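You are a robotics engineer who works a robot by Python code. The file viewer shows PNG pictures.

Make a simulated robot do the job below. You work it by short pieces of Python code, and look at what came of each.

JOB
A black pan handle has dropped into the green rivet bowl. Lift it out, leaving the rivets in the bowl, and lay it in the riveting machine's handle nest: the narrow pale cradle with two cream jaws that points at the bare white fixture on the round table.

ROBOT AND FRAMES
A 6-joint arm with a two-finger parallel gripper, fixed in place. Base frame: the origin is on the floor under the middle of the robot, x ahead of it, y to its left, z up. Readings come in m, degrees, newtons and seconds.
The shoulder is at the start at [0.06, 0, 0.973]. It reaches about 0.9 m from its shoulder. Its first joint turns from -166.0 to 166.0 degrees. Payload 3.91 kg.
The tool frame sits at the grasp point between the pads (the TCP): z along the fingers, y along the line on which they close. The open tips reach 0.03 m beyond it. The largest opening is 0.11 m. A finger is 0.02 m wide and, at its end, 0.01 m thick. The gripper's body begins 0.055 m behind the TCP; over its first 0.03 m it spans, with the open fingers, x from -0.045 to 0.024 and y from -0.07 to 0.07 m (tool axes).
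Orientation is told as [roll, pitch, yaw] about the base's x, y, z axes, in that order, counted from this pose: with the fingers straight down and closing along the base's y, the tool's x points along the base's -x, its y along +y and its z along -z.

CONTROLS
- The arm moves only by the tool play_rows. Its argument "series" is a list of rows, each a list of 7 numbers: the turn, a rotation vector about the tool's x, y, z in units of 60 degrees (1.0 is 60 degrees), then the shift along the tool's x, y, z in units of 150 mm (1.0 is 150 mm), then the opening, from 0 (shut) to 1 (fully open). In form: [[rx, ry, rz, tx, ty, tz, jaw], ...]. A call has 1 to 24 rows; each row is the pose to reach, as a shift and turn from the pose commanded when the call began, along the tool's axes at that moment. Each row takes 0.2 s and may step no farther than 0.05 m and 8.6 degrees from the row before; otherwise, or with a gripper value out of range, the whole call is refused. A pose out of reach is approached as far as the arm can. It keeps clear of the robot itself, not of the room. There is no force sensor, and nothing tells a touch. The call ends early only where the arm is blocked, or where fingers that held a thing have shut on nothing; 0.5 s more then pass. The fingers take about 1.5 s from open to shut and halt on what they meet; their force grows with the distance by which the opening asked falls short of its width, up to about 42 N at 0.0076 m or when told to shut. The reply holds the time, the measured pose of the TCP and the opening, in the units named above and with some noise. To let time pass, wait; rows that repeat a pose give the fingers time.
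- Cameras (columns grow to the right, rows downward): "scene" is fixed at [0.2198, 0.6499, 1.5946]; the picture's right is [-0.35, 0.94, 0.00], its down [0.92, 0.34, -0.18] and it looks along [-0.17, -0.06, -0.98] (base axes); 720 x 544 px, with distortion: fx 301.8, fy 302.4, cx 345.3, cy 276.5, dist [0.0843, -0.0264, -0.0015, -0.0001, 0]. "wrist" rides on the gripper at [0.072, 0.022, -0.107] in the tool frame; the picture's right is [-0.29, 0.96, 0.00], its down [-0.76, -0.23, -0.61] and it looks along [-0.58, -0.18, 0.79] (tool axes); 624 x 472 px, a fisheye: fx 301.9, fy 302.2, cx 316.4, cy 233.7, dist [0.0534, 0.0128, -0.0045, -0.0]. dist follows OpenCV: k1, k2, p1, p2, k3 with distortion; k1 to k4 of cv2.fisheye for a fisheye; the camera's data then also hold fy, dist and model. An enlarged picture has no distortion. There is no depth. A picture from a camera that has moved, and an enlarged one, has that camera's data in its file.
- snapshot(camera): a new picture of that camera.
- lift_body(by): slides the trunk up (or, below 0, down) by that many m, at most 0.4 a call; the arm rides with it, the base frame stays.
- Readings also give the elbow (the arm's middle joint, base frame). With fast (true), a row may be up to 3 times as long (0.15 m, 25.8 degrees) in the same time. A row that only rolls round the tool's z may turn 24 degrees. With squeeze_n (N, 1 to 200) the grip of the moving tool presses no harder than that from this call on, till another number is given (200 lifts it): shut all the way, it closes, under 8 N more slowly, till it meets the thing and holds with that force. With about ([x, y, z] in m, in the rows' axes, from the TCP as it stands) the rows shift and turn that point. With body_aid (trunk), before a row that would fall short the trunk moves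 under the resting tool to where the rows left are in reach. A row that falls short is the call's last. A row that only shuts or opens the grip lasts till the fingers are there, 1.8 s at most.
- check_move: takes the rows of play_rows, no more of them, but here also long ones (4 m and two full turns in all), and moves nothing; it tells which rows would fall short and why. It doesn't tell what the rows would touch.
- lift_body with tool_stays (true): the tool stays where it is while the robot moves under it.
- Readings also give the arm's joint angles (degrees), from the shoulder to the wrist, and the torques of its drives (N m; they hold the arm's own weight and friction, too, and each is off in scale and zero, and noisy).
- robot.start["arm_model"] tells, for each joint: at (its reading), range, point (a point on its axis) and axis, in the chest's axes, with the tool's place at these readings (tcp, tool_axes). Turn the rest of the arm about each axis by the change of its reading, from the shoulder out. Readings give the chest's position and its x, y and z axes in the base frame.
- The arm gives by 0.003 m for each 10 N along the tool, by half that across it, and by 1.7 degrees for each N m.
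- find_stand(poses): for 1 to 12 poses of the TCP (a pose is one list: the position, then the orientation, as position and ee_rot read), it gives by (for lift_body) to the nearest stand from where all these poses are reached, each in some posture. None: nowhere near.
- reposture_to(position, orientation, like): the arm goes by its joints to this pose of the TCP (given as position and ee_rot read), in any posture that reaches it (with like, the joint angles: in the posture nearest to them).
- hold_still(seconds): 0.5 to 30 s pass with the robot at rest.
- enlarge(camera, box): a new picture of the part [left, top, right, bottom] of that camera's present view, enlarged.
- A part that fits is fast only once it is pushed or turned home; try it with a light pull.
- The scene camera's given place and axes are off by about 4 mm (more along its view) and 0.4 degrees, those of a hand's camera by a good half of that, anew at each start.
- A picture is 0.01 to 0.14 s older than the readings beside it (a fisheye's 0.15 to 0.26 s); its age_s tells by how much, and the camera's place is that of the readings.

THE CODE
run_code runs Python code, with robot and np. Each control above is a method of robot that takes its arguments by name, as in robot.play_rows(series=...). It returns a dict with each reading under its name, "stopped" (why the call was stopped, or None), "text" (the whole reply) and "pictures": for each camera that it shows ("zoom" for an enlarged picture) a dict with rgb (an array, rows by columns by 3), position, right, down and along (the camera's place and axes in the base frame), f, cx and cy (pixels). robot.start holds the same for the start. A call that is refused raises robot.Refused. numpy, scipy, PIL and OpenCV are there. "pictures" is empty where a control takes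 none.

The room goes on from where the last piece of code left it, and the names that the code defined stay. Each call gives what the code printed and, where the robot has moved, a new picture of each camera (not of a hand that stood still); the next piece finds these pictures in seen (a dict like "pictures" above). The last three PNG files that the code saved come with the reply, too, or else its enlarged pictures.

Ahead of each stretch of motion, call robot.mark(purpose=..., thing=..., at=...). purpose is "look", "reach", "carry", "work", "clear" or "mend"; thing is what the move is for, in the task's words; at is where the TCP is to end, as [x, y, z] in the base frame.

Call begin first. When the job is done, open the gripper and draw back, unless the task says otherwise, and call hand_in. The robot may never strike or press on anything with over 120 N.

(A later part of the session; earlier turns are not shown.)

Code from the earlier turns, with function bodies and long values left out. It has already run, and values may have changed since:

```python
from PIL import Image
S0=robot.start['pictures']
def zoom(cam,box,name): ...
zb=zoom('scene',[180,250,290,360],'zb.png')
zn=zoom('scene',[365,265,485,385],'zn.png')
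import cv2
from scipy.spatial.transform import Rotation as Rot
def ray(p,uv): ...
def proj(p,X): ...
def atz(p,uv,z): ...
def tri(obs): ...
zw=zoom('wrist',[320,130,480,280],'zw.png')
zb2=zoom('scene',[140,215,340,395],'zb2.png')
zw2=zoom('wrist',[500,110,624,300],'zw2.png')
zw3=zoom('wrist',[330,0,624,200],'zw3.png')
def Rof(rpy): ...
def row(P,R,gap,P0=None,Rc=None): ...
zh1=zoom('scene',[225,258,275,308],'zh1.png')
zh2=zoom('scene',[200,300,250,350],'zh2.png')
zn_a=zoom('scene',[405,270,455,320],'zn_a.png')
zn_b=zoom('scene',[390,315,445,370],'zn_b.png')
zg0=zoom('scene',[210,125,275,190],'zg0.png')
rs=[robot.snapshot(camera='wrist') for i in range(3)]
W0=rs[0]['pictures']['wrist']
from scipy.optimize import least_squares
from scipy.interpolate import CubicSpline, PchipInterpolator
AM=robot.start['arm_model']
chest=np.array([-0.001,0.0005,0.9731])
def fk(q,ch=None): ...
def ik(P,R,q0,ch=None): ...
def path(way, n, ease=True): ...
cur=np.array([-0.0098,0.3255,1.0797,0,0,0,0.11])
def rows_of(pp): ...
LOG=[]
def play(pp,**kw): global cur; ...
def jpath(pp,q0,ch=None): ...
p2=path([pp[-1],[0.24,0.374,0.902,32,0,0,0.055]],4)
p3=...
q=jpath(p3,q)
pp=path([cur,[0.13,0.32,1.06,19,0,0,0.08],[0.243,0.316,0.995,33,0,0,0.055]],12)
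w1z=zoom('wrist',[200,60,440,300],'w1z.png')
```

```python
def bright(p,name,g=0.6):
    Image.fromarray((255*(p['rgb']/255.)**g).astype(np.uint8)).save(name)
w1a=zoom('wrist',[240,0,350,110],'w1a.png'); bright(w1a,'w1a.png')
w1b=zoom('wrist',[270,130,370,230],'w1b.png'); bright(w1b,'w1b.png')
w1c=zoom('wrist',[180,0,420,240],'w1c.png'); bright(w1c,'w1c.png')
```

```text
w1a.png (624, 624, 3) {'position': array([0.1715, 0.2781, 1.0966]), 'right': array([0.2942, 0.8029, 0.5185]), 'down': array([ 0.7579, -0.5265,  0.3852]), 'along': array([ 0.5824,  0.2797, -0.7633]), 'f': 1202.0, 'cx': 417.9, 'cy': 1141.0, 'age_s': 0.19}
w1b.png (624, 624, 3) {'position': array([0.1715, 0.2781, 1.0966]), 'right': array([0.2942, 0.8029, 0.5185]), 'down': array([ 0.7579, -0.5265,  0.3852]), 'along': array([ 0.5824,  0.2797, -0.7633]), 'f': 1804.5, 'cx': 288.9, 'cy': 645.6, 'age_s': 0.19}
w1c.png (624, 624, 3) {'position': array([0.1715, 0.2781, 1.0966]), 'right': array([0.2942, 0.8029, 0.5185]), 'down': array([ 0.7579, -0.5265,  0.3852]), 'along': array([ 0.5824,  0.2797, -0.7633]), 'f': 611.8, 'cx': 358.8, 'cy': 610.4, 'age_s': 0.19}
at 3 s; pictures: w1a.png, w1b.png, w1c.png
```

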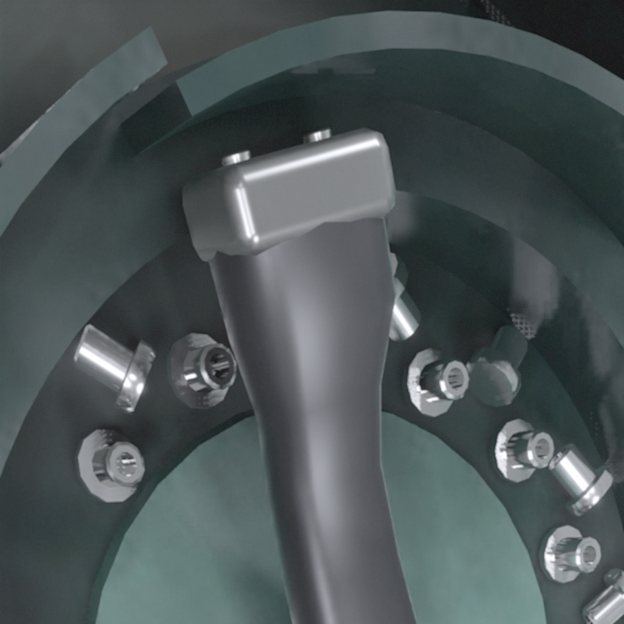

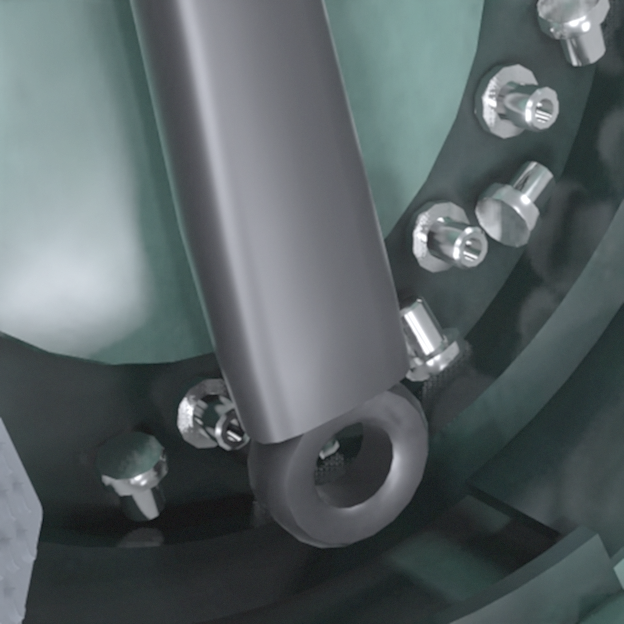

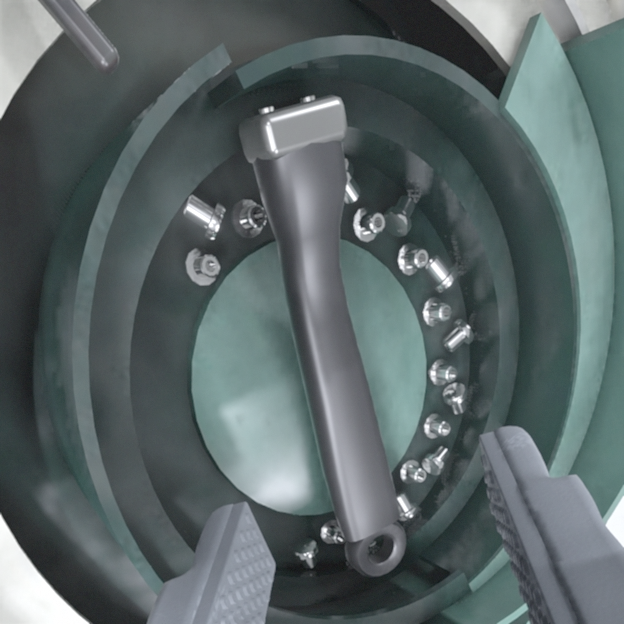

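```python
F={
'stud1':[(w1a,(236,156)),(zh1,(318,116))],
'stud2':[(w1a,(318,134)),(zh1,(375,139))],
'ring':[(w1b,(355,465)),(zh2,(299,371))],
'brtop':[(w1a,(313,190)),(zh1,(319,148))],
'rA':[(w1a,(455,380)),(zh1,(425,300))],
'rB':[(w1a,(540,449)),(zh1,(494,390))],
'rC':[(w1a,(587,554)),(zh1,(533,493))],
'rD':[(w1a,(219,366)),(zh1,(219,247))],
'rE':[(w1b,(472,246)),(zh2,(528,376))],
'rF':[(w1b,(543,108)),(zh2,(643,340))],
'step':[(w1a,(192,116)),(zh1,(269,69)),(zw,(255,412))],
'lip1':[(w1c,(503,105)),(zb,(539,182))],
'lip2':[(w1c,(540,14)),(zb,(594,159))],
'pin':[(w1c,(108,62)),(zb,(333,24)),(zw,(154,413))],
'step2':[(w1b,(598,535)),(zh2,(327,499))],
'nut':[(zw,(256,184)),(zb2,(413,49))],
'screw':[(zw3,(541,412)),(zn_a,(235,178))],
'sa':[(zw2,(466,304)),(zn_b,(80,420))],
'sb':[(zw2,(526,205)),(zn_b,(159,180))],
'sc':[(zw2,(576,121)),(zn_b,(210,24))],
}
for k,v in F.items(): print(k,*tri(v))
w1d=zoom('wrist',[460,0,620,170],'w1d.png')
zg1=zoom('scene',[150,260,215,315],'zg1.png'); bright(zg1,'zg1.png')
zn3=zoom('scene',[345,340,435,480],'zn3.png')
```

```text
stud1 [0.1589 0.3804 0.8956] [0.0018 0.0018]
stud2 [0.1595 0.3941 0.8962] [0.0016 0.0016]
ring [0.3196 0.3794 0.8758] [0.0022 0.0022]
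brtop [0.1659 0.3865 0.9036] [0.0018 0.0018]
rA [0.1922 0.4141 0.8859] [0.0031 0.0031]
rB [0.2071 0.4334 0.8801] [0.0054 0.0054]
rC [0.2279 0.4463 0.8718] [0.0087 0.0087]
rD [0.187  0.3698 0.8882] [0.007 0.007]
rE [0.3058 0.4199 0.8595] [0.002 0.002]
rF [0.2905 0.4398 0.8592] [0.0016 0.0016]
step [0.1525 0.3724 0.9006] [0.0011 0.0047 0.0039]
lip1 [0.1781 0.457  0.9065] [0.0015 0.0015]
lip2 [0.1596 0.4766 0.9067] [0.0014 0.0014]
pin [0.1407 0.3393 0.9027] [0.0013 0.0045 0.0035]
step2 [0.3382 0.4042 0.9001] [0.0015 0.0015]
nut [0.0648 0.3826 0.9078] [0.0047 0.0047]
screw [0.0546 0.7767 0.8833] [0.0038 0.0038]
sa [0.2335 0.7682 0.858 ] [0.0035 0.0035]
sb [0.1744 0.7676 0.8597] [0.0033 0.0033]
sc [0.1342 0.7679 0.8594] [0.0042 0.0042]
w1d.png (624, 624, 3) {'position': array([0.1715, 0.2781, 1.0966]), 'right': array([0.2942, 0.8029, 0.5185]), 'down': array([ 0.7579, -0.5265,  0.3852]), 'along': array([ 0.5824,  0.2797, -0.7633]), 'f': 325.6, 'cx': -74.3, 'cy': 698.0, 'age_s': 0.19}
zg1.png (546, 720, 3) {'position': array([0.2198, 0.6499, 1.5946]), 'right': array([-0.3458,  0.9383,  0.    ]), 'down': array([ 0.9225,  0.34  , -0.1827]), 'along': array([-0.1715, -0.0632, -0.9832]), 'f': 3048.1, 'cx': 1966.2, 'cy': 163.3, 'age_s': 0.026}
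zn3.png (546, 720, 3) {'position': array([0.2198, 0.6499, 1.5946]), 'right': array([-0.3458,  0.9383,  0.    ]), 'down': array([ 0.9225,  0.34  , -0.1827]), 'along': array([-0.1715, -0.0632, -0.9832]), 'f': 1223.9, 'cx': 180.4, 'cy': -254.8, 'age_s': 0.026}
at 3 s; pictures: w1d.png, zg1.png, zn3.png
```

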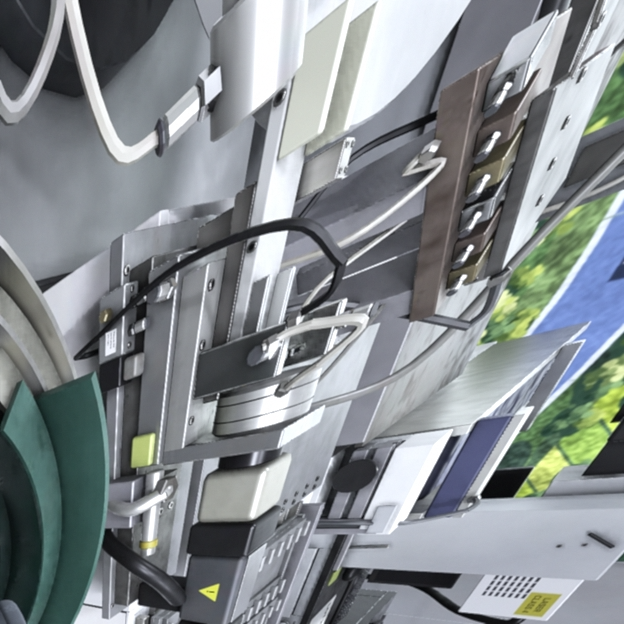

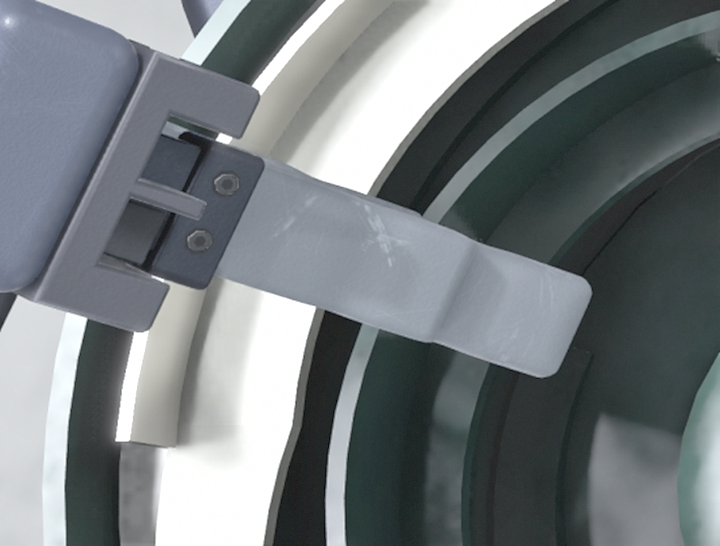

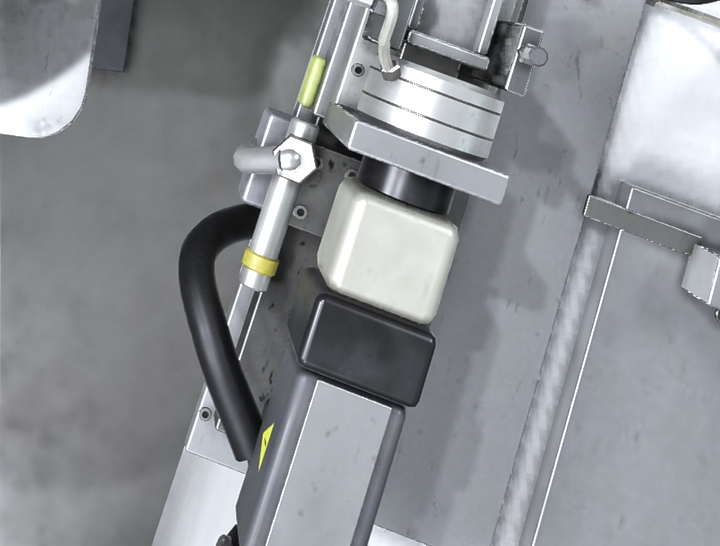

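```python
F['rA']=[(w1a,(455,380)),(zh1,(494,390))]
F['rB']=[(w1a,(540,449)),(zh1,(533,493))]
F['rC']=[(w1a,(587,554)),(zb,(502,316))]
F.pop('rD')
F['screw'].append((w1d,(281,97)))
F['screw2']=[(w1d,(252,246)),(zn_a,(140,477)),(zw3,(482,499))]
F['sa'].append((w1d,(192,421)))
F['sc'].append((w1d,(211,285)))
F['tri']=[(w1d,(211,592)),(zw2,(412,587)),(zn3,(265,443))]
F['jawFtop']=[(w1d,(349,2)),(zn_a,(312,82))]
F.pop('jawFtop')
CAMT=np.array([0.072,0.022,-0.107])
# tool pose implied by a wrist picture
Rc_tool=Rof(robot.start['ee_rot']).T@np.stack([S0['wrist'][k] for k in('right','down','along')],1)
Rc_tool1=Rof([32.8,0,-0.2]).T@np.stack([w1a[k] for k in('right','down','along')],1)
print(Rc_tool.round(4),Rc_tool1.round(4))
print(Rof(robot.start['ee_rot']).T@(S0['wrist']['position']-robot.start['position']),Rof([32.8,0,-0.2]).T@(w1a['position']-LOG[0]['position']))
Rc_tool=Rot.from_matrix((Rc_tool+Rc_tool1)/2).as_matrix()
CAMT=(Rof(robot.start['ee_rot']).T@(S0['wrist']['position']-robot.start['position'])+Rof([32.8,0,-0.2]).T@(w1a['position']-LOG[0]['position']))/2
def camR(p): return np.stack([p[k] for k in('right','down','along')],1)
def isscene(p): return np.allclose(p['position'],S0['scene']['position'])
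def toolpose(p):
    R=Rot.from_matrix(camR(p)@Rc_tool.T).as_matrix(); return p['position']-R@CAMT,R
for p,g,uvs in [(w1z,0.0557,[(176,339),(209,410),(437,265),(442,330)]),(zw,0.1101,[None,None,(399,72),(407,203)])]:
    P,R=toolpose(p)
    for (x,s),uv in zip([(0.01,-1),(-0.01,-1),(0.01,1),(-0.01,1)],uvs):
        print(uv,proj(p,P+R@np.array([x,s*g/2,0.03])).round(1))
P,R=toolpose(w1z); print(proj(zg1,P+R@np.array([0,0.0278+0.009,0.03])))
```

```text
[[-0.2921 -0.7596 -0.5811]
 [ 0.9564 -0.2331 -0.1761]
 [-0.0017 -0.6072  0.7945]] [[-0.2914 -0.7597 -0.5814]
 [ 0.9566 -0.2317 -0.1767]
 [-0.0003 -0.6076  0.7942]]
[ 0.07191454  0.02321439 -0.10636636] [ 0.07216377  0.02256094 -0.10728305]
(176, 339) [166.6 352.4]
(209, 410) [200.  422.2]
(437, 265) [408.4 284.1]
(442, 330) [425.8 363.4]
None [-384.   308.9]
None [-323.   409.7]
(399, 72) [351.6 101.2]
(407, 203) [363.8 231.1]
[580.80384496 340.7203218 ]
at 3 s; pictures: none, as the robot has not moved
```

```python
# tool-fixed observations: (picture, picture that gives the tool pose, gap, kind, sx, sy, uv)
TO=[(w1z,w1z,0.0555,'tip',1,-1,(176,339)),(w1z,w1z,0.0555,'tip',-1,-1,(209,410)),(w1z,w1z,0.0555,'tip',1,1,(437,265)),(w1z,w1z,0.0555,'tip',-1,1,(444,338)),
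    (zw,zw,0.110,'tip',1,1,(399,72)),(zw,zw,0.110,'tip',-1,1,(407,203)),
    (W0,zw,0.110,'tip',1,-1,(215.5,196.5)),(W0,zw,0.110,'tip',-1,-1,(230,226)),
    (zg1,w1z,0.0555,'scr',1,1,(227,184)),(zg1,w1z,0.0555,'scr',-1,1,(199,241)),
    (zg0,zw,0.110,'scr',1,1,(430,171)),(zg0,zw,0.110,'scr',-1,1,(408,219)),
    (zg1,w1z,0.0555,'out',0,1,(574,332))]
def key(p): return tuple(np.round(p['position'],4))
def BA(F,TO,verbose=True):
    keys=sorted({key(p) for v in F.values() for p,_ in v if not isscene(p)}|{key(t[1]) for t in TO})
    names=list(F); X0=np.array([tri(F[n])[0] for n in names])
    g0=np.array([0.01,0.001,0.03, 0.006,0.02,-0.045, 0.008]); gs=np.array([0.001,0.001,0.0007,0.003,0.02,0.02,0.002])
    def unpack(x):
        return x[:6],x[6:12],x[12:19],x[19:19+6*len(keys)].reshape(-1,6),x[19+6*len(keys):].reshape(-1,3)
    def tp(p,dp):
        P,R=toolpose(p)
        if key(p) in keys:
            d=dp[keys.index(key(p))]; P=P+d[:3]; R=Rot.from_rotvec(d[3:]).as_matrix()@R
        return P,R
    def corr(p,ds,dw,dp):
        q=dict(p)
        if isscene(p):
            q['position']=p['position']+ds[:3]; C=Rot.from_rotvec(ds[3:]).as_matrix()@camR(p)
        else:
            P,R=tp(p,dp); q['position']=P+R@(CAMT+dw[:3]); C=R@Rot.from_rotvec(dw[3:]).as_matrix()@Rc_tool
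        q['right'],q['down'],q['along']=C.T
        return q
    def err(q,X,uv,base=0.0004):
        d=ray(q,uv); v=X-q['position']; L=np.linalg.norm(v)
        s=np.hypot(base,L*1.5/q['f']*(d@q['along'])**1.5)
        return np.cross(v,d)/s
    def f(x):
        ds,dw,g,dp,X=unpack(x)
        r=[ds[:3]/np.array([0.003,0.003,0.005]),ds[3:]/np.radians(0.35),dw[:3]/0.0022,dw[3:]/np.radians(0.22),(g-g0)/gs,(dp[:,:3]/0.0005).ravel(),(dp[:,3:]/np.radians(0.1)).ravel()]
        for n,Xi in zip(names,X):
            for p,uv in F[n]: r.append(err(corr(p,ds,dw,dp),Xi,uv))
        for p,pt,gap,kind,sx,sy,uv in TO:
            P,R=tp(pt,dp)
            t={'tip':[sx*g[0],sy*(gap/2+g[1]),g[2]],'scr':[sx*g[3],sy*(gap/2+g[4]),g[5]],'out':[0,sy*(gap/2+g[6]),g[2]]}[kind]
            r.append(err(corr(p,ds,dw,dp),P+R@np.array(t),uv,0.0006))
        return np.concatenate(r)
    x0=np.r_[np.zeros(12),g0,np.zeros(6*len(keys)),X0.ravel()]
    s=least_squares(f,x0,x_scale=0.001,loss='soft_l1',f_scale=2,max_nfev=25)
    ds,dw,g,dp,X=unpack(s.x)
    C=lambda p:corr(p,ds,dw,dp)
    if verbose:
        print('cost',s.cost,'scene',ds[:3].round(4),np.degrees(ds[3:]).round(2),'wrist',dw[:3].round(4),np.degrees(dw[3:]).round(2),'g',g.round(4))
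        print(dp[:,:3].round(4),np.degrees(dp[:,3:]).round(2))
        for n in names: print(n,*tri([(C(p),uv) for p,uv in F[n]]))
    return C,(lambda p:tp(p,dp))
C,TP=BA(F,TO)
```

```text
cost 14.081518432007599 scene [0.0025 0.0003 0.0035] [ 0.25  0.01 -0.31] wrist [-0.0031 -0.0044  0.0018] [ 0.15 -0.17  0.02] g [ 0.0095  0.0011  0.0299  0.0055  0.0163 -0.049   0.0085]
[[ 0.     -0.0001  0.    ]
 [-0.0001  0.0001 -0.    ]] [[-0.04 -0.04  0.03]
 [ 0.01  0.01 -0.01]]
stud1 [0.1605 0.3798 0.8865] [0.0001 0.0001]
stud2 [0.1612 0.3938 0.8872] [0. 0.]
ring [0.3234 0.3778 0.8691] [0.0003 0.0003]
brtop [0.1677 0.386  0.8949] [0.0001 0.0001]
rA [0.2023 0.4292 0.8525] [0.0001 0.0001]
rB [0.2208 0.4462 0.8518] [0. 0.]
rC [0.2451 0.4529 0.8514] [0.0001 0.0001]
rE [0.3098 0.419  0.852 ] [0.0001 0.0001]
rF [0.2944 0.4393 0.8514] [0.0002 0.0002]
step [0.1555 0.3699 0.8968] [0.0001 0.0002 0.0002]
lip1 [0.1804 0.4575 0.8985] [0.0001 0.0001]
lip2 [0.1616 0.4776 0.8985] [0.0001 0.0001]
pin [0.1435 0.3367 0.8994] [0.0002 0.0002 0.0002]
step2 [0.3421 0.4028 0.8938] [0.0002 0.0002]
nut [0.0668 0.3809 0.9047] [0.0003 0.0003]
screw [0.0582 0.7814 0.8753] [0.0003 0.0002 0.0003]
sa [0.2396 0.771  0.8521] [0.0005 0.0001 0.0006]
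sb [0.1797 0.7709 0.8528] [0.0003 0.0003]
sc [0.1392 0.7717 0.8517] [0.0007 0.0004 0.0004]
screw2 [0.1278 0.7815 0.8746] [0.0007 0.0002 0.0005]
tri [0.4345 0.777  0.9027] [0.0004 0.0006 0.0003]
at 3 s; pictures: none, as the robot has not moved
```

```python
SIL={'sL':[(zh1,u) for u in [(262,155),(247,210),(243,270),(222,330),(165,440),(113,546)]]+[(zh2,u) for u in [(350,140),(272,300)]],
'sR':[(zh1,u) for u in [(386,200),(365,250),(333,305),(312,370),(280,455),(250,546)]]+[(zh2,u) for u in [(505,110),(455,225),(402,347)]],
'wL':[(w1a,u) for u in [(210,262),(230,335),(257,420),(268,500),(293,624)]]+[(w1b,u) for u in [(131,0),(173,200),(215,350),(248,438)]],
'wR':[(w1a,u) for u in [(385,220),(394,290),(383,380),(381,460),(395,540),(414,624)]]+[(w1b,u) for u in [(325,0),(370,190),(409,368)]]}
def sil_at(name,x,z):
    pts=np.array([atz(C(p),uv,z) for p,uv in SIL[name]]); o=np.argsort(pts[:,0])
    return np.interp(x,pts[o,0],pts[o,1])
from scipy.optimize import brentq
for x in np.arange(0.175,0.315,0.01):
    g=lambda z:(sil_at('sL',x,z)+sil_at('sR',x,z))-(sil_at('wL',x,z)+sil_at('wR',x,z))
    z=brentq(g,0.84,0.92)
    print(round(x,3),'y',round((sil_at('sL',x,z)+sil_at('sR',x,z))/2,4),'z',round(z,4),'w',round(sil_at('sR',x,z)-sil_at('sL',x,z),4),round(sil_at('wR',x,z)-sil_at('wL',x,z),4))
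def ortho(p,x0,x1,y0,y1,z,res=0.00025,g=0.7):
    xs=np.arange(x0,x1,res);ys=np.arange(y0,y1,res)
    X,Y=np.meshgrid(xs,ys,indexing='ij')
    uv=proj(C(p),np.stack([X.ravel(),Y.ravel(),np.full(X.size,z)],1)).reshape(len(xs),len(ys),2).astype(np.float32)
    im=cv2.remap(p['rgb'],uv[...,0],uv[...,1],cv2.INTER_LINEAR)
    im=(255*(im/255.)**g).astype(np.uint8)
    for x in np.arange(np.ceil(x0*50)/50,x1,0.02):
        v=int((x-x0)/res);cv2.line(im,(0,v),(12,v),(255,0,0),1);cv2.putText(im,'%.2f'%x,(13,v+4),0,0.4,(255,0,0),1)
    for y in np.arange(np.ceil(y0*50)/50,y1,0.02):
        u=int((y-y0)/res);cv2.line(im,(u,0),(u,12),(255,0,0),1);cv2.putText(im,'%.2f'%y,(u-12,24),0,0.4,(255,0,0),1)
    return im
Image.fromarray(np.hstack([ortho(zb,0.14,0.35,0.30,0.45,0.872),ortho(w1c,0.14,0.35,0.30,0.45,0.872)])).save('o1.png')
Image.fromarray(np.hstack([ortho(zn,0.0,0.24,0.72,0.87,0.882,g=1.3)])).save('o2.png')
N={'jawN top rear':[(w1d,(320,134)),(zn_a,(235,291)),(zw3,(574,452))],
'jawN bot rear':[(w1d,(279,159)),(zn_a,(213,303)),(zw3,(528,453))],
'jawN top front':[(zn_a,(303,76)),(w1d,(349,2))],
'jawF top rear':[(w1d,(348,120)),(zn_a,(421,359))],
'cable top':[(w1d,(341,265)),(zn_b,(203,83))],
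'white tube top':[(w1d,(364,319)),(zn_b,(163,265))],
}
for k,v in N.items(): print(k,*tri([(C(p),uv) for p,uv in v]))
```

```text
0.175 y 0.3863 z 0.8857 w 0.029 0.0317
0.185 y 0.3861 z 0.8832 w 0.0276 0.0301
0.195 y 0.3855 z 0.8783 w 0.0227 0.0257
0.205 y 0.3847 z 0.8737 w 0.0218 0.0246
0.215 y 0.3842 z 0.8711 w 0.0226 0.0247
0.225 y 0.3835 z 0.8697 w 0.0238 0.0253
0.235 y 0.383 z 0.8686 w 0.0251 0.0261
0.245 y 0.3828 z 0.8676 w 0.0266 0.0277
0.255 y 0.3825 z 0.8669 w 0.0275 0.0296
0.265 y 0.3818 z 0.8663 w 0.0279 0.0306
0.275 y 0.381 z 0.866 w 0.029 0.0313
0.285 y 0.3806 z 0.8654 w 0.0294 0.0316
0.295 y 0.3801 z 0.8648 w 0.0298 0.0318
0.305 y 0.3797 z 0.8647 w 0.0302 0.031
0.315 y 0.3795 z 0.8645 w 0.0305 0.0303
jawN top rear [0.0871 0.7845 0.9035] [0.0013 0.0012 0.0023]
jawN bot rear [0.0878 0.7837 0.8815] [0.0011 0.0003 0.0011]
jawN top front [0.0392 0.7836 0.9019] [0.0008 0.0008]
jawF top rear [0.0855 0.8246 0.9022] [0.0023 0.0023]
cable top [0.1629 0.7589 0.9433] [0.0008 0.0008]
white tube top [0.2006 0.759  0.9656] [0.0013 0.0013]
at 3 s; pictures: o1.png, o2.png
```

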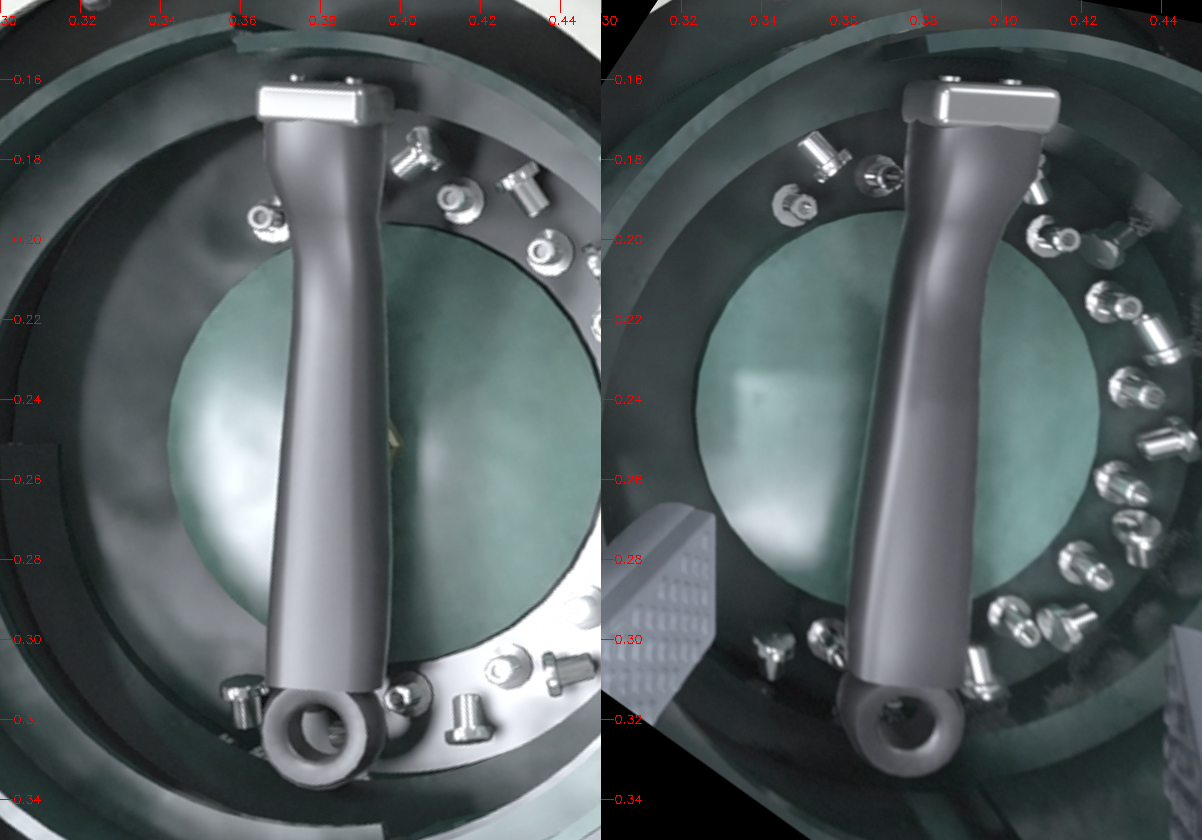

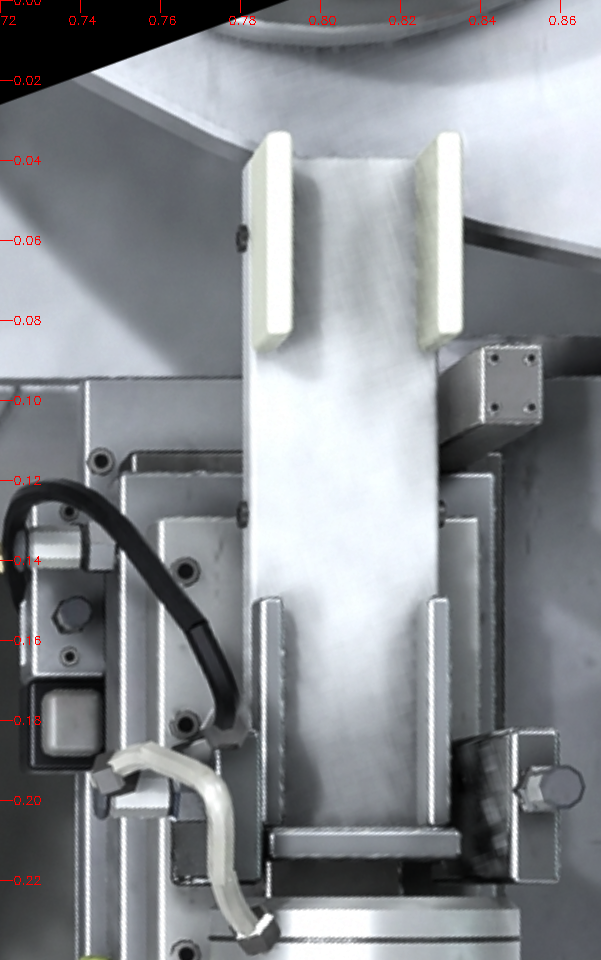

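```python
zd=zoom('scene',[212,282,264,332],'zd.png'); bright(zd,'zd.png',0.55)
znut=zoom('scene',[228,298,248,316],'znut.png'); bright(znut,'znut.png',0.5)
# dome base circle from both views
ob=[(zb,u) for u in [(263,288),(285,221),(350,176),(440,188),(478,230),(494,290),(475,352),(430,390),(375,401)]]+[(w1c,u) for u in [(192,365),(205,300),(235,262),(270,243),(350,240),(400,285),(426,370),(415,440),(280,513),(225,478),(200,425)]]
def f(x): return [np.linalg.norm(atz(C(p),uv,x[2])[:2]-x[:2])-x[3] for p,uv in ob]
s=least_squares(f,[0.25,0.39,0.84,0.055]);print(s.x.round(4),np.round(s.fun,4))
# cable curve: match wrist points to the scene polyline
def curve(pw,uw,ps,us):
    us=np.array(us,float);t=np.linspace(0,len(us)-1,150);U=np.stack([np.interp(t,range(len(us)),us[:,i]) for i in (0,1)],1)
    out=[]
    for u in uw:
        c=[tri([(C(pw),u),(C(ps),v)]) for v in U];i=np.argmin([r[1][0] for r in c]);out.append(c[i][0]);print(u,U[i].round(0),*c[i])
    return np.array(out)
cab=curve(w1d,[(305,311),(328,291),(341,265),(322,236),(290,225),(250,231),(200,254),(150,287)],zn,[(256,318),(258,290),(255,265),(243,225),(228,195),(210,180),(195,180)])
```

```text
zd.png (546, 720, 3) {'position': array([0.2198, 0.6499, 1.5946]), 'right': array([-0.3458,  0.9383,  0.    ]), 'down': array([ 0.9225,  0.34  , -0.1827]), 'along': array([-0.1715, -0.0632, -0.9832]), 'f': 3332.7, 'cx': 1530.2, 'cy': -60.8, 'age_s': 0.026}
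znut.png (546, 720, 3) {'position': array([0.2198, 0.6499, 1.5946]), 'right': array([-0.3458,  0.9383,  0.    ]), 'down': array([ 0.9225,  0.34  , -0.1827]), 'along': array([-0.1715, -0.0632, -0.9832]), 'f': 4869.7, 'cx': 2073.1, 'cy': -214.2, 'age_s': 0.026}
[0.2526 0.3871 0.8428 0.0576] [-0.0004  0.0009  0.0004 -0.0011 -0.002  -0.      0.0018  0.0009 -0.0012 -0.0005  0.0016  0.0012 -0.      0.0006 -0.0006 -0.0008  0.001  -0.0003 -0.
 -0.0013]
(305, 311) [256. 316.] [0.1825 0.7691 0.9259] [0.0001 0.0001]
(328, 291) [257. 299.] [0.1756 0.7651 0.9381] [0.0001 0.0001]
(341, 265) [256. 270.] [0.1637 0.7593 0.9431] [0. 0.]
(322, 236) [242. 223.] [0.1439 0.7484 0.9312] [0. 0.]
(290, 225) [226. 193.] [0.1307 0.739  0.9142] [0. 0.]
(250, 231) [210. 180.] [0.1237 0.7321 0.8923] [0.0005 0.0005]
(200, 254) [213. 183.] [0.1197 0.7382 0.8558] [0. 0.]
(150, 287) [233. 205.] [0.1207 0.7593 0.8027] [0.0001 0.0001]
at 3 s; pictures: zd.png, znut.png
```

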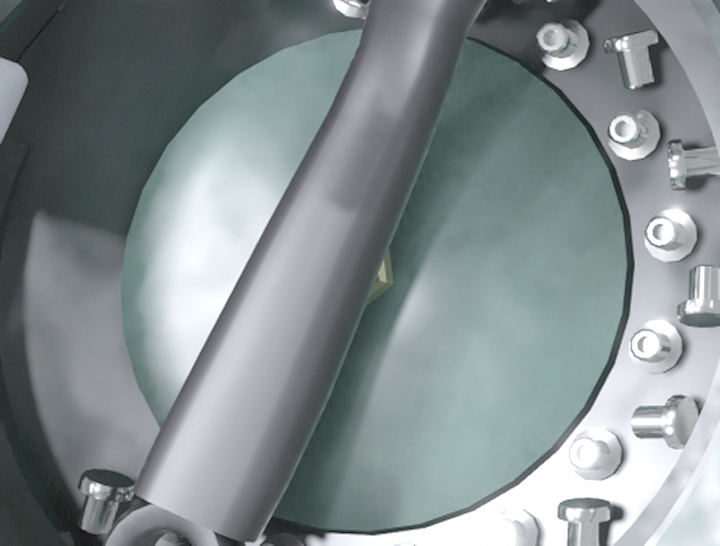

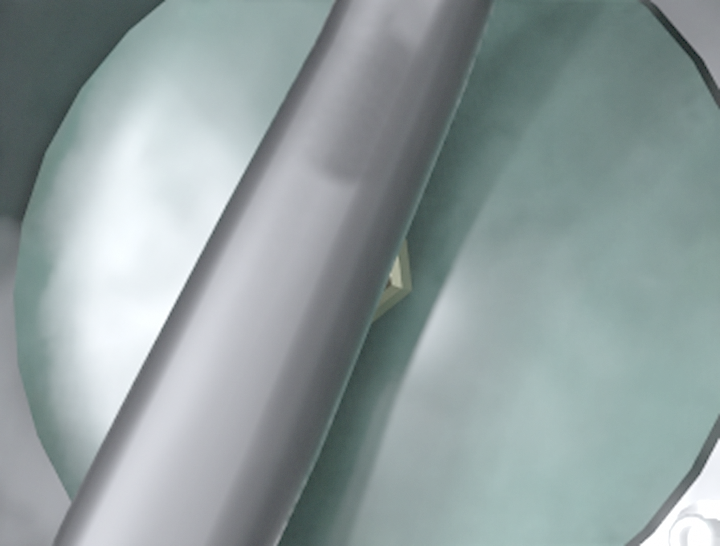

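```python
OFF=np.array([0.0005,0.0007,-0.0004])
rpy=[15,0,-3]; Rg=Rof(rpy)
Hc=np.array([0.238,0.383,0.8683])
Pg=Hc-0.0228*Rg[:,2]-OFF
pp=path([cur,[*(Pg-0.045*Rg[:,2]),17,0,-3,0.043],[*(Pg-0.02*Rg[:,2]),*rpy,0.041],[*Pg,*rpy,0.041]],11)
print(pp.round(4))
robot.mark(purpose='reach',thing='black pan handle',at=[float(v) for v in Pg])
r=play(pp)
W2=robot.snapshot(camera='wrist')['pictures']['wrist']
w2a=zoom('wrist',[200,40,440,280],'w2a.png'); bright(w2a,'w2a.png')
zs2=zoom('scene',[195,262,275,345],'zs2.png'); bright(zs2,'zs2.png')
```

```text
[[ 0.2426  0.318   0.9939 32.3449  0.     -0.1556  0.0546]
 [ 0.2416  0.3235  0.9905 30.5     0.     -0.5917  0.0533]
 [ 0.2402  0.3317  0.9841 27.7928  0.     -1.2202  0.0514]
 [ 0.2388  0.3411  0.9745 24.6697  0.     -1.9085  0.0491]
 [ 0.2375  0.3505  0.9619 21.5838  0.     -2.5074  0.0468]
 [ 0.2368  0.3588  0.9474 18.8932  0.     -2.8909  0.0447]
 [ 0.2366  0.3654  0.9326 16.794   0.     -3.      0.0428]
 [ 0.2368  0.3696  0.9168 15.2103  0.     -3.      0.0412]
 [ 0.237   0.3731  0.9033 15.      0.     -3.      0.041 ]
 [ 0.2371  0.3755  0.894  15.      0.     -3.      0.041 ]
 [ 0.2372  0.3764  0.8907 15.      0.     -3.      0.041 ]]
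time: 6.1
position: [0.2368, 0.3752, 0.8906]
ee_rot: [15.1, 0.1, -2.8]
finger_gap: 0.0406
joint angles: [-61.4, 23.6, 0.0, 104.2, 10.4, 38.9, 57.0]
joint torques: [-0.05, -11.79, 0.26, -4.46, 0.24, -0.37, 0.05]
elbow: [0.1162, 0.106, 1.3196]
joints allow a turn about the tool's z of: [110.0, -230.0]
trunk travel left (down, up): [-0.413, 0.177]
chest position: [-0.0011, 0.0007, 0.9731]
chest axes: [[1.0, 0.0, -0.0001], [0.0, 1.0, -0.0011], [0.0001, 0.0011, 1.0]]
commanded [ 0.2372  0.3764  0.8907 15.      0.     -3.      0.041 ]
w2a.png (624, 624, 3) {'position': array([0.1647, 0.3723, 0.9988]), 'right': array([0.3355, 0.9087, 0.2482]), 'down': array([ 0.7402, -0.4173,  0.5272]), 'along': array([ 0.5827,  0.0068, -0.8127]), 'f': 660.1, 'cx': 301.5, 'cy': 510.9, 'age_s': 0.192}
zs2.png (546, 720, 3) {'position': array([0.2198, 0.6499, 1.5946]), 'right': array([-0.3458,  0.9383,  0.    ]), 'down': array([ 0.9225,  0.34  , -0.1827]), 'along': array([-0.1715, -0.0632, -0.9832]), 'f': 2005.5, 'cx': 1081.6, 'cy': 95.2, 'age_s': 0.028}
at 6 s; pictures: scene, wrist, w2a.png, zs2.png
```

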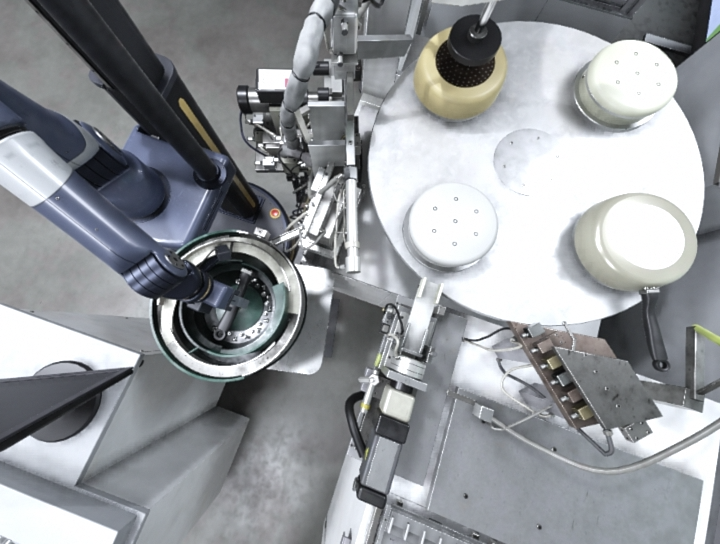

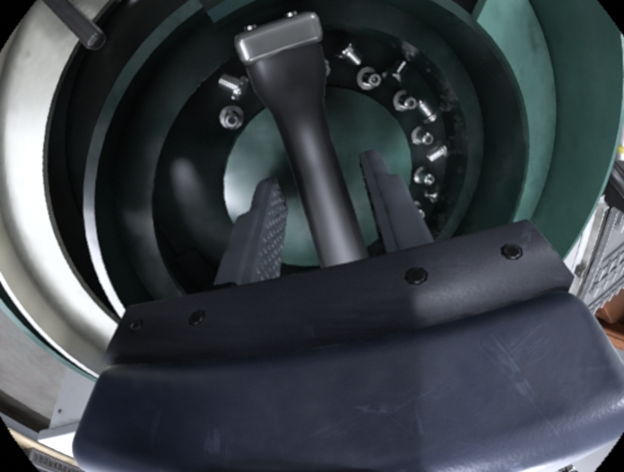

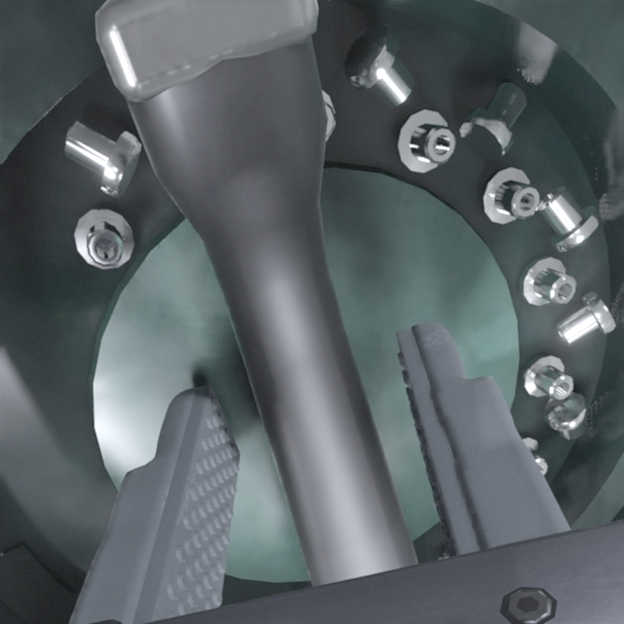

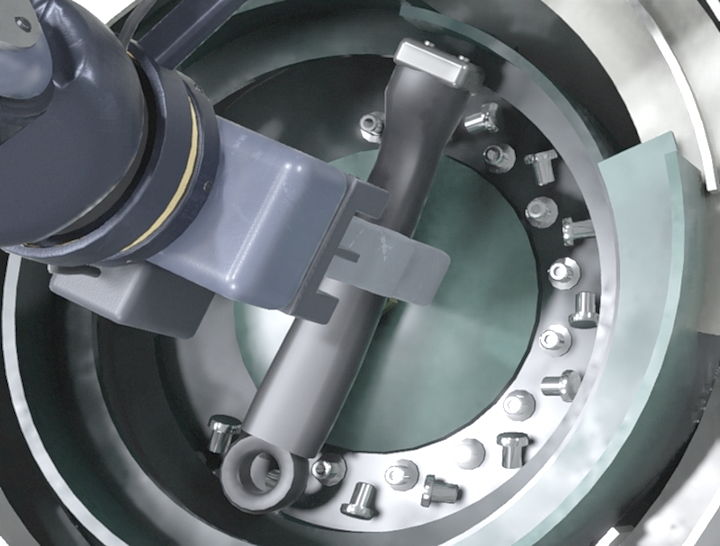

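```python
w2b=zoom('wrist',[220,0,340,110],'w2b.png'); bright(w2b,'w2b.png')
F['rA'].append((w2a,(440,145)));F['rB'].append((w2a,(526,201)));F['rC'].append((w2a,(562,290)))
for n in ('rA','rB','rC'): print(n,proj(C(w2a),tri([(C(p),u) for p,u in F[n][:2]])[0]))
for n in ('stud1','stud2','brtop'): print(n,proj(C(w2b),tri([(C(p),u) for p,u in F[n][:2]])[0]))
SIL['2L']=[(w2a,u) for u in [(203,245),(232,320),(262,420),(287,500),(312,584)]]
SIL['2R']=[(w2a,u) for u in [(321,215),(338,310),(368,410),(393,490),(416,562)]]
P,R=TP(w2a)
for x,z in [(0.215,0.8711),(0.225,0.8697),(0.238,0.8683),(0.25,0.867)]:
    y=(sil_at('2L',x,z)+sil_at('2R',x,z))/2
    print(x,round(y,4),round(sil_at('2R',x,z)-sil_at('2L',x,z),4),'tool',(R.T@(np.array([x,y,z])-P)).round(4))
```

```text
w2b.png (624, 624, 3) {'position': array([0.1647, 0.3723, 0.9988]), 'right': array([0.3355, 0.9087, 0.2482]), 'down': array([ 0.7402, -0.4173,  0.5272]), 'along': array([ 0.5827,  0.0068, -0.8127]), 'f': 1173.7, 'cx': 489.6, 'cy': 1128.8, 'age_s': 0.192}
rA [453.61177788 145.10478051]
rB [537.51927707 200.95835025]
rC [573.77819259 289.19510903]
stud1 [225.94473906 184.6784774 ]
stud2 [407.93070338 114.87795167]
brtop [362.46128352 257.78240578]
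0.215 0.3818 0.0208 tool [0.0223 0.0014 0.0196]
0.225 0.3811 0.0217 tool [0.0123 0.0009 0.021 ]
0.238 0.3804 0.0231 tool [-0.0007  0.0004  0.0223]
0.25 0.3798 0.0243 tool [-0.0127 -0.      0.0235]
at 6 s; pictures: w2b.png
```

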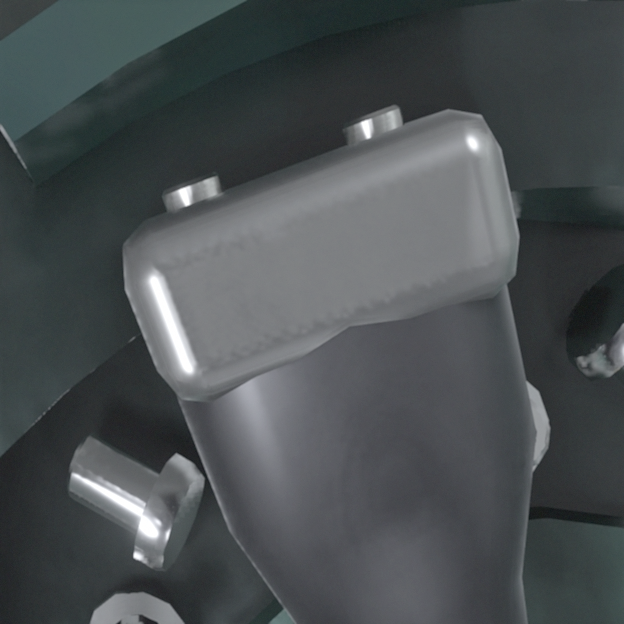

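```python
p=cur.copy();p[6]=0
r=play([p],squeeze_n=30)
w3a=zoom('wrist',[200,40,440,280],'w3a.png'); bright(w3a,'w3a.png')
w3b=zoom('wrist',[220,0,340,110],'w3b.png'); bright(w3b,'w3b.png')
zs3=zoom('scene',[195,262,275,345],'zs3.png'); bright(zs3,'zs3.png')
```

```text
time: 7.5
position: [0.2373, 0.3757, 0.8908]
ee_rot: [14.8, 0.1, -2.9]
finger_gap: 0.024
joint angles: [-61.5, 23.8, 0.0, 103.9, 10.2, 39.3, 57.2]
joint torques: [-0.14, -12.02, 0.32, -5.07, 0.17, -0.31, 0.09]
elbow: [0.1167, 0.1057, 1.3176]
joints allow a turn about the tool's z of: [110.0, -230.0]
trunk travel left (down, up): [-0.413, 0.177]
chest position: [-0.0011, 0.0008, 0.9731]
chest axes: [[1.0, 0.0, -0.0001], [0.0, 1.0, -0.0012], [0.0001, 0.0012, 1.0]]
commanded [ 0.2372  0.3764  0.8907 15.      0.     -3.      0.    ]
w3a.png (624, 624, 3) {'position': array([0.1651, 0.3732, 0.999 ]), 'right': array([0.3379, 0.9085, 0.2462]), 'down': array([ 0.7413, -0.418 ,  0.5252]), 'along': array([ 0.58  ,  0.0051, -0.8146]), 'f': 660.1, 'cx': 301.5, 'cy': 510.9, 'age_s': 0.177}
w3b.png (624, 624, 3) {'position': array([0.1651, 0.3732, 0.999 ]), 'right': array([0.3379, 0.9085, 0.2462]), 'down': array([ 0.7413, -0.418 ,  0.5252]), 'along': array([ 0.58  ,  0.0051, -0.8146]), 'f': 1173.7, 'cx': 489.6, 'cy': 1128.8, 'age_s': 0.177}
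zs3.png (546, 720, 3) {'position': array([0.2198, 0.6499, 1.5946]), 'right': array([-0.3458,  0.9383,  0.    ]), 'down': array([ 0.9225,  0.34  , -0.1827]), 'along': array([-0.1715, -0.0632, -0.9832]), 'f': 2005.5, 'cx': 1081.6, 'cy': 95.2, 'age_s': 0.046}
at 8 s; pictures: scene, wrist, w3a.png, w3b.png, zs3.png
```

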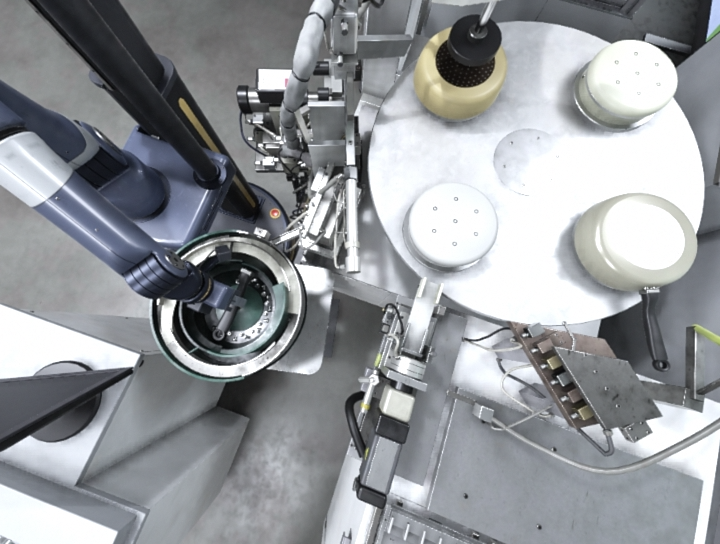

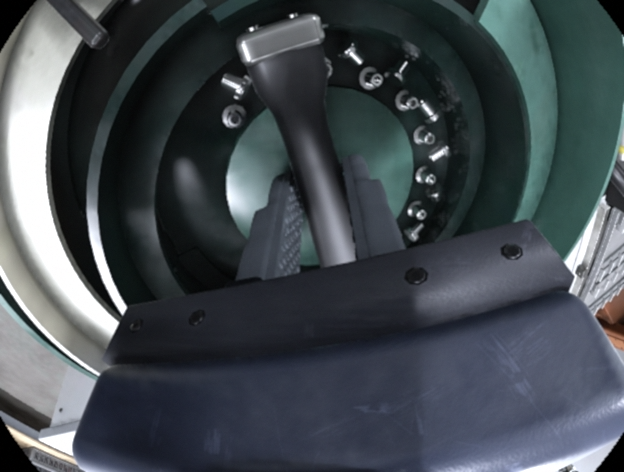

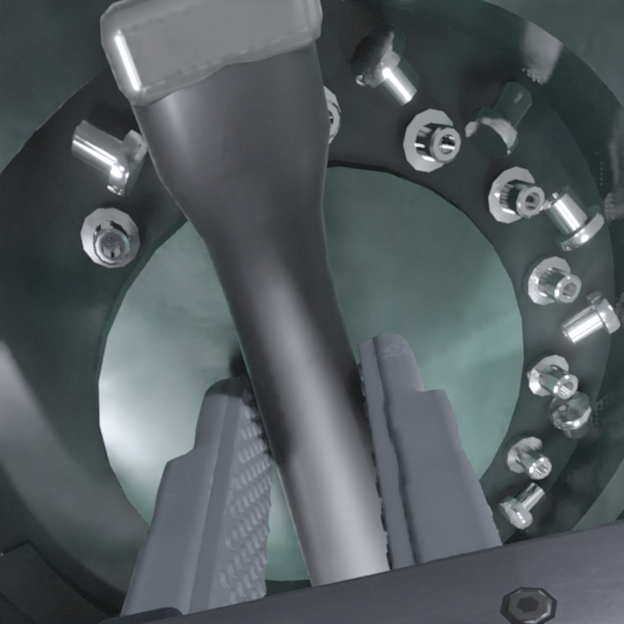

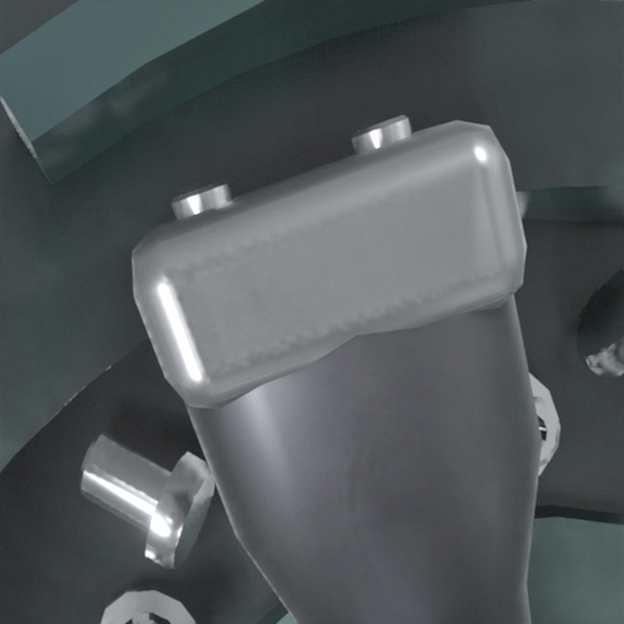

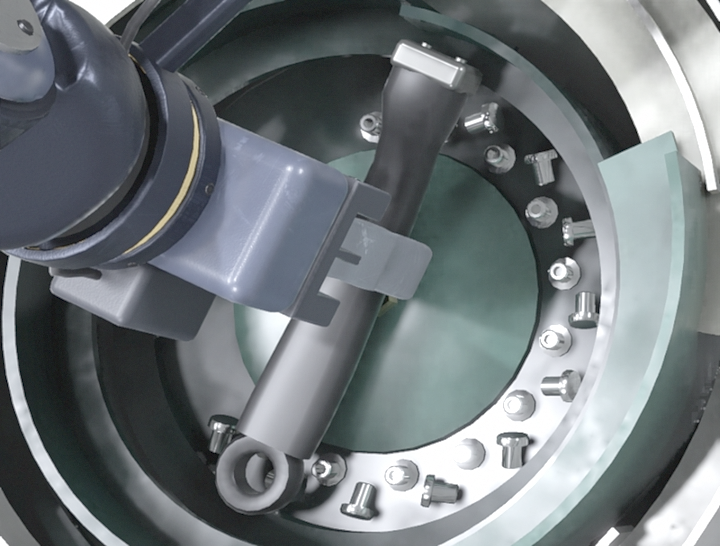

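```python
robot.mark(purpose='carry',thing='black pan handle',at=[0.104,0.794,0.92])
r=robot.lift_body(by=0.12); print(r['text']); LOG.append(r)
cur[2]+=0.12
w4b=zoom('wrist',[220,0,340,110],'w4b.png'); bright(w4b,'w4b.png')
zs4=zoom('scene',[170,255,280,350],'zs4.png'); bright(zs4,'zs4.png')
w4a=zoom('wrist',[200,40,440,280],'w4a.png'); bright(w4a,'w4a.png')
```

```text
time: 9.6
position: [0.238, 0.375, 1.0094]
ee_rot: [14.9, 0.1, -3.0]
finger_gap: 0.024
joint angles: [-61.5, 23.7, 0.0, 104.0, 10.3, 39.2, 57.2]
joint torques: [-0.88, -12.24, 0.29, -4.75, 0.06, -0.27, 0.13]
elbow: [0.1168, 0.1044, 1.437]
trunk travel left (down, up): [-0.533, 0.057]
chest position: [0.0001, 0.0003, 1.0935]
chest axes: [[1.0, 0.0, -0.0001], [0.0, 1.0, -0.0012], [0.0001, 0.0012, 1.0]]
w4b.png (624, 624, 3) {'position': array([0.1651, 0.3731, 1.1177]), 'right': array([0.3379, 0.9088, 0.2447]), 'down': array([ 0.7408, -0.4172,  0.5265]), 'along': array([ 0.5806,  0.0034, -0.8142]), 'f': 1173.7, 'cx': 489.6, 'cy': 1128.8, 'age_s': 0.195}
zs4.png (546, 720, 3) {'position': array([0.2198, 0.6499, 1.5946]), 'right': array([-0.3458,  0.9383,  0.    ]), 'down': array([ 0.9225,  0.34  , -0.1827]), 'along': array([-0.1715, -0.0632, -0.9832]), 'f': 1751.0, 'cx': 1044.1, 'cy': 123.8, 'age_s': 0.031}
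w4a.png (624, 624, 3) {'position': array([0.1651, 0.3731, 1.1177]), 'right': array([0.3379, 0.9088, 0.2447]), 'down': array([ 0.7408, -0.4172,  0.5265]), 'along': array([ 0.5806,  0.0034, -0.8142]), 'f': 660.1, 'cx': 301.5, 'cy': 510.9, 'age_s': 0.195}
at 10 s; pictures: scene, wrist, w4b.png, zs4.png, w4a.png
```

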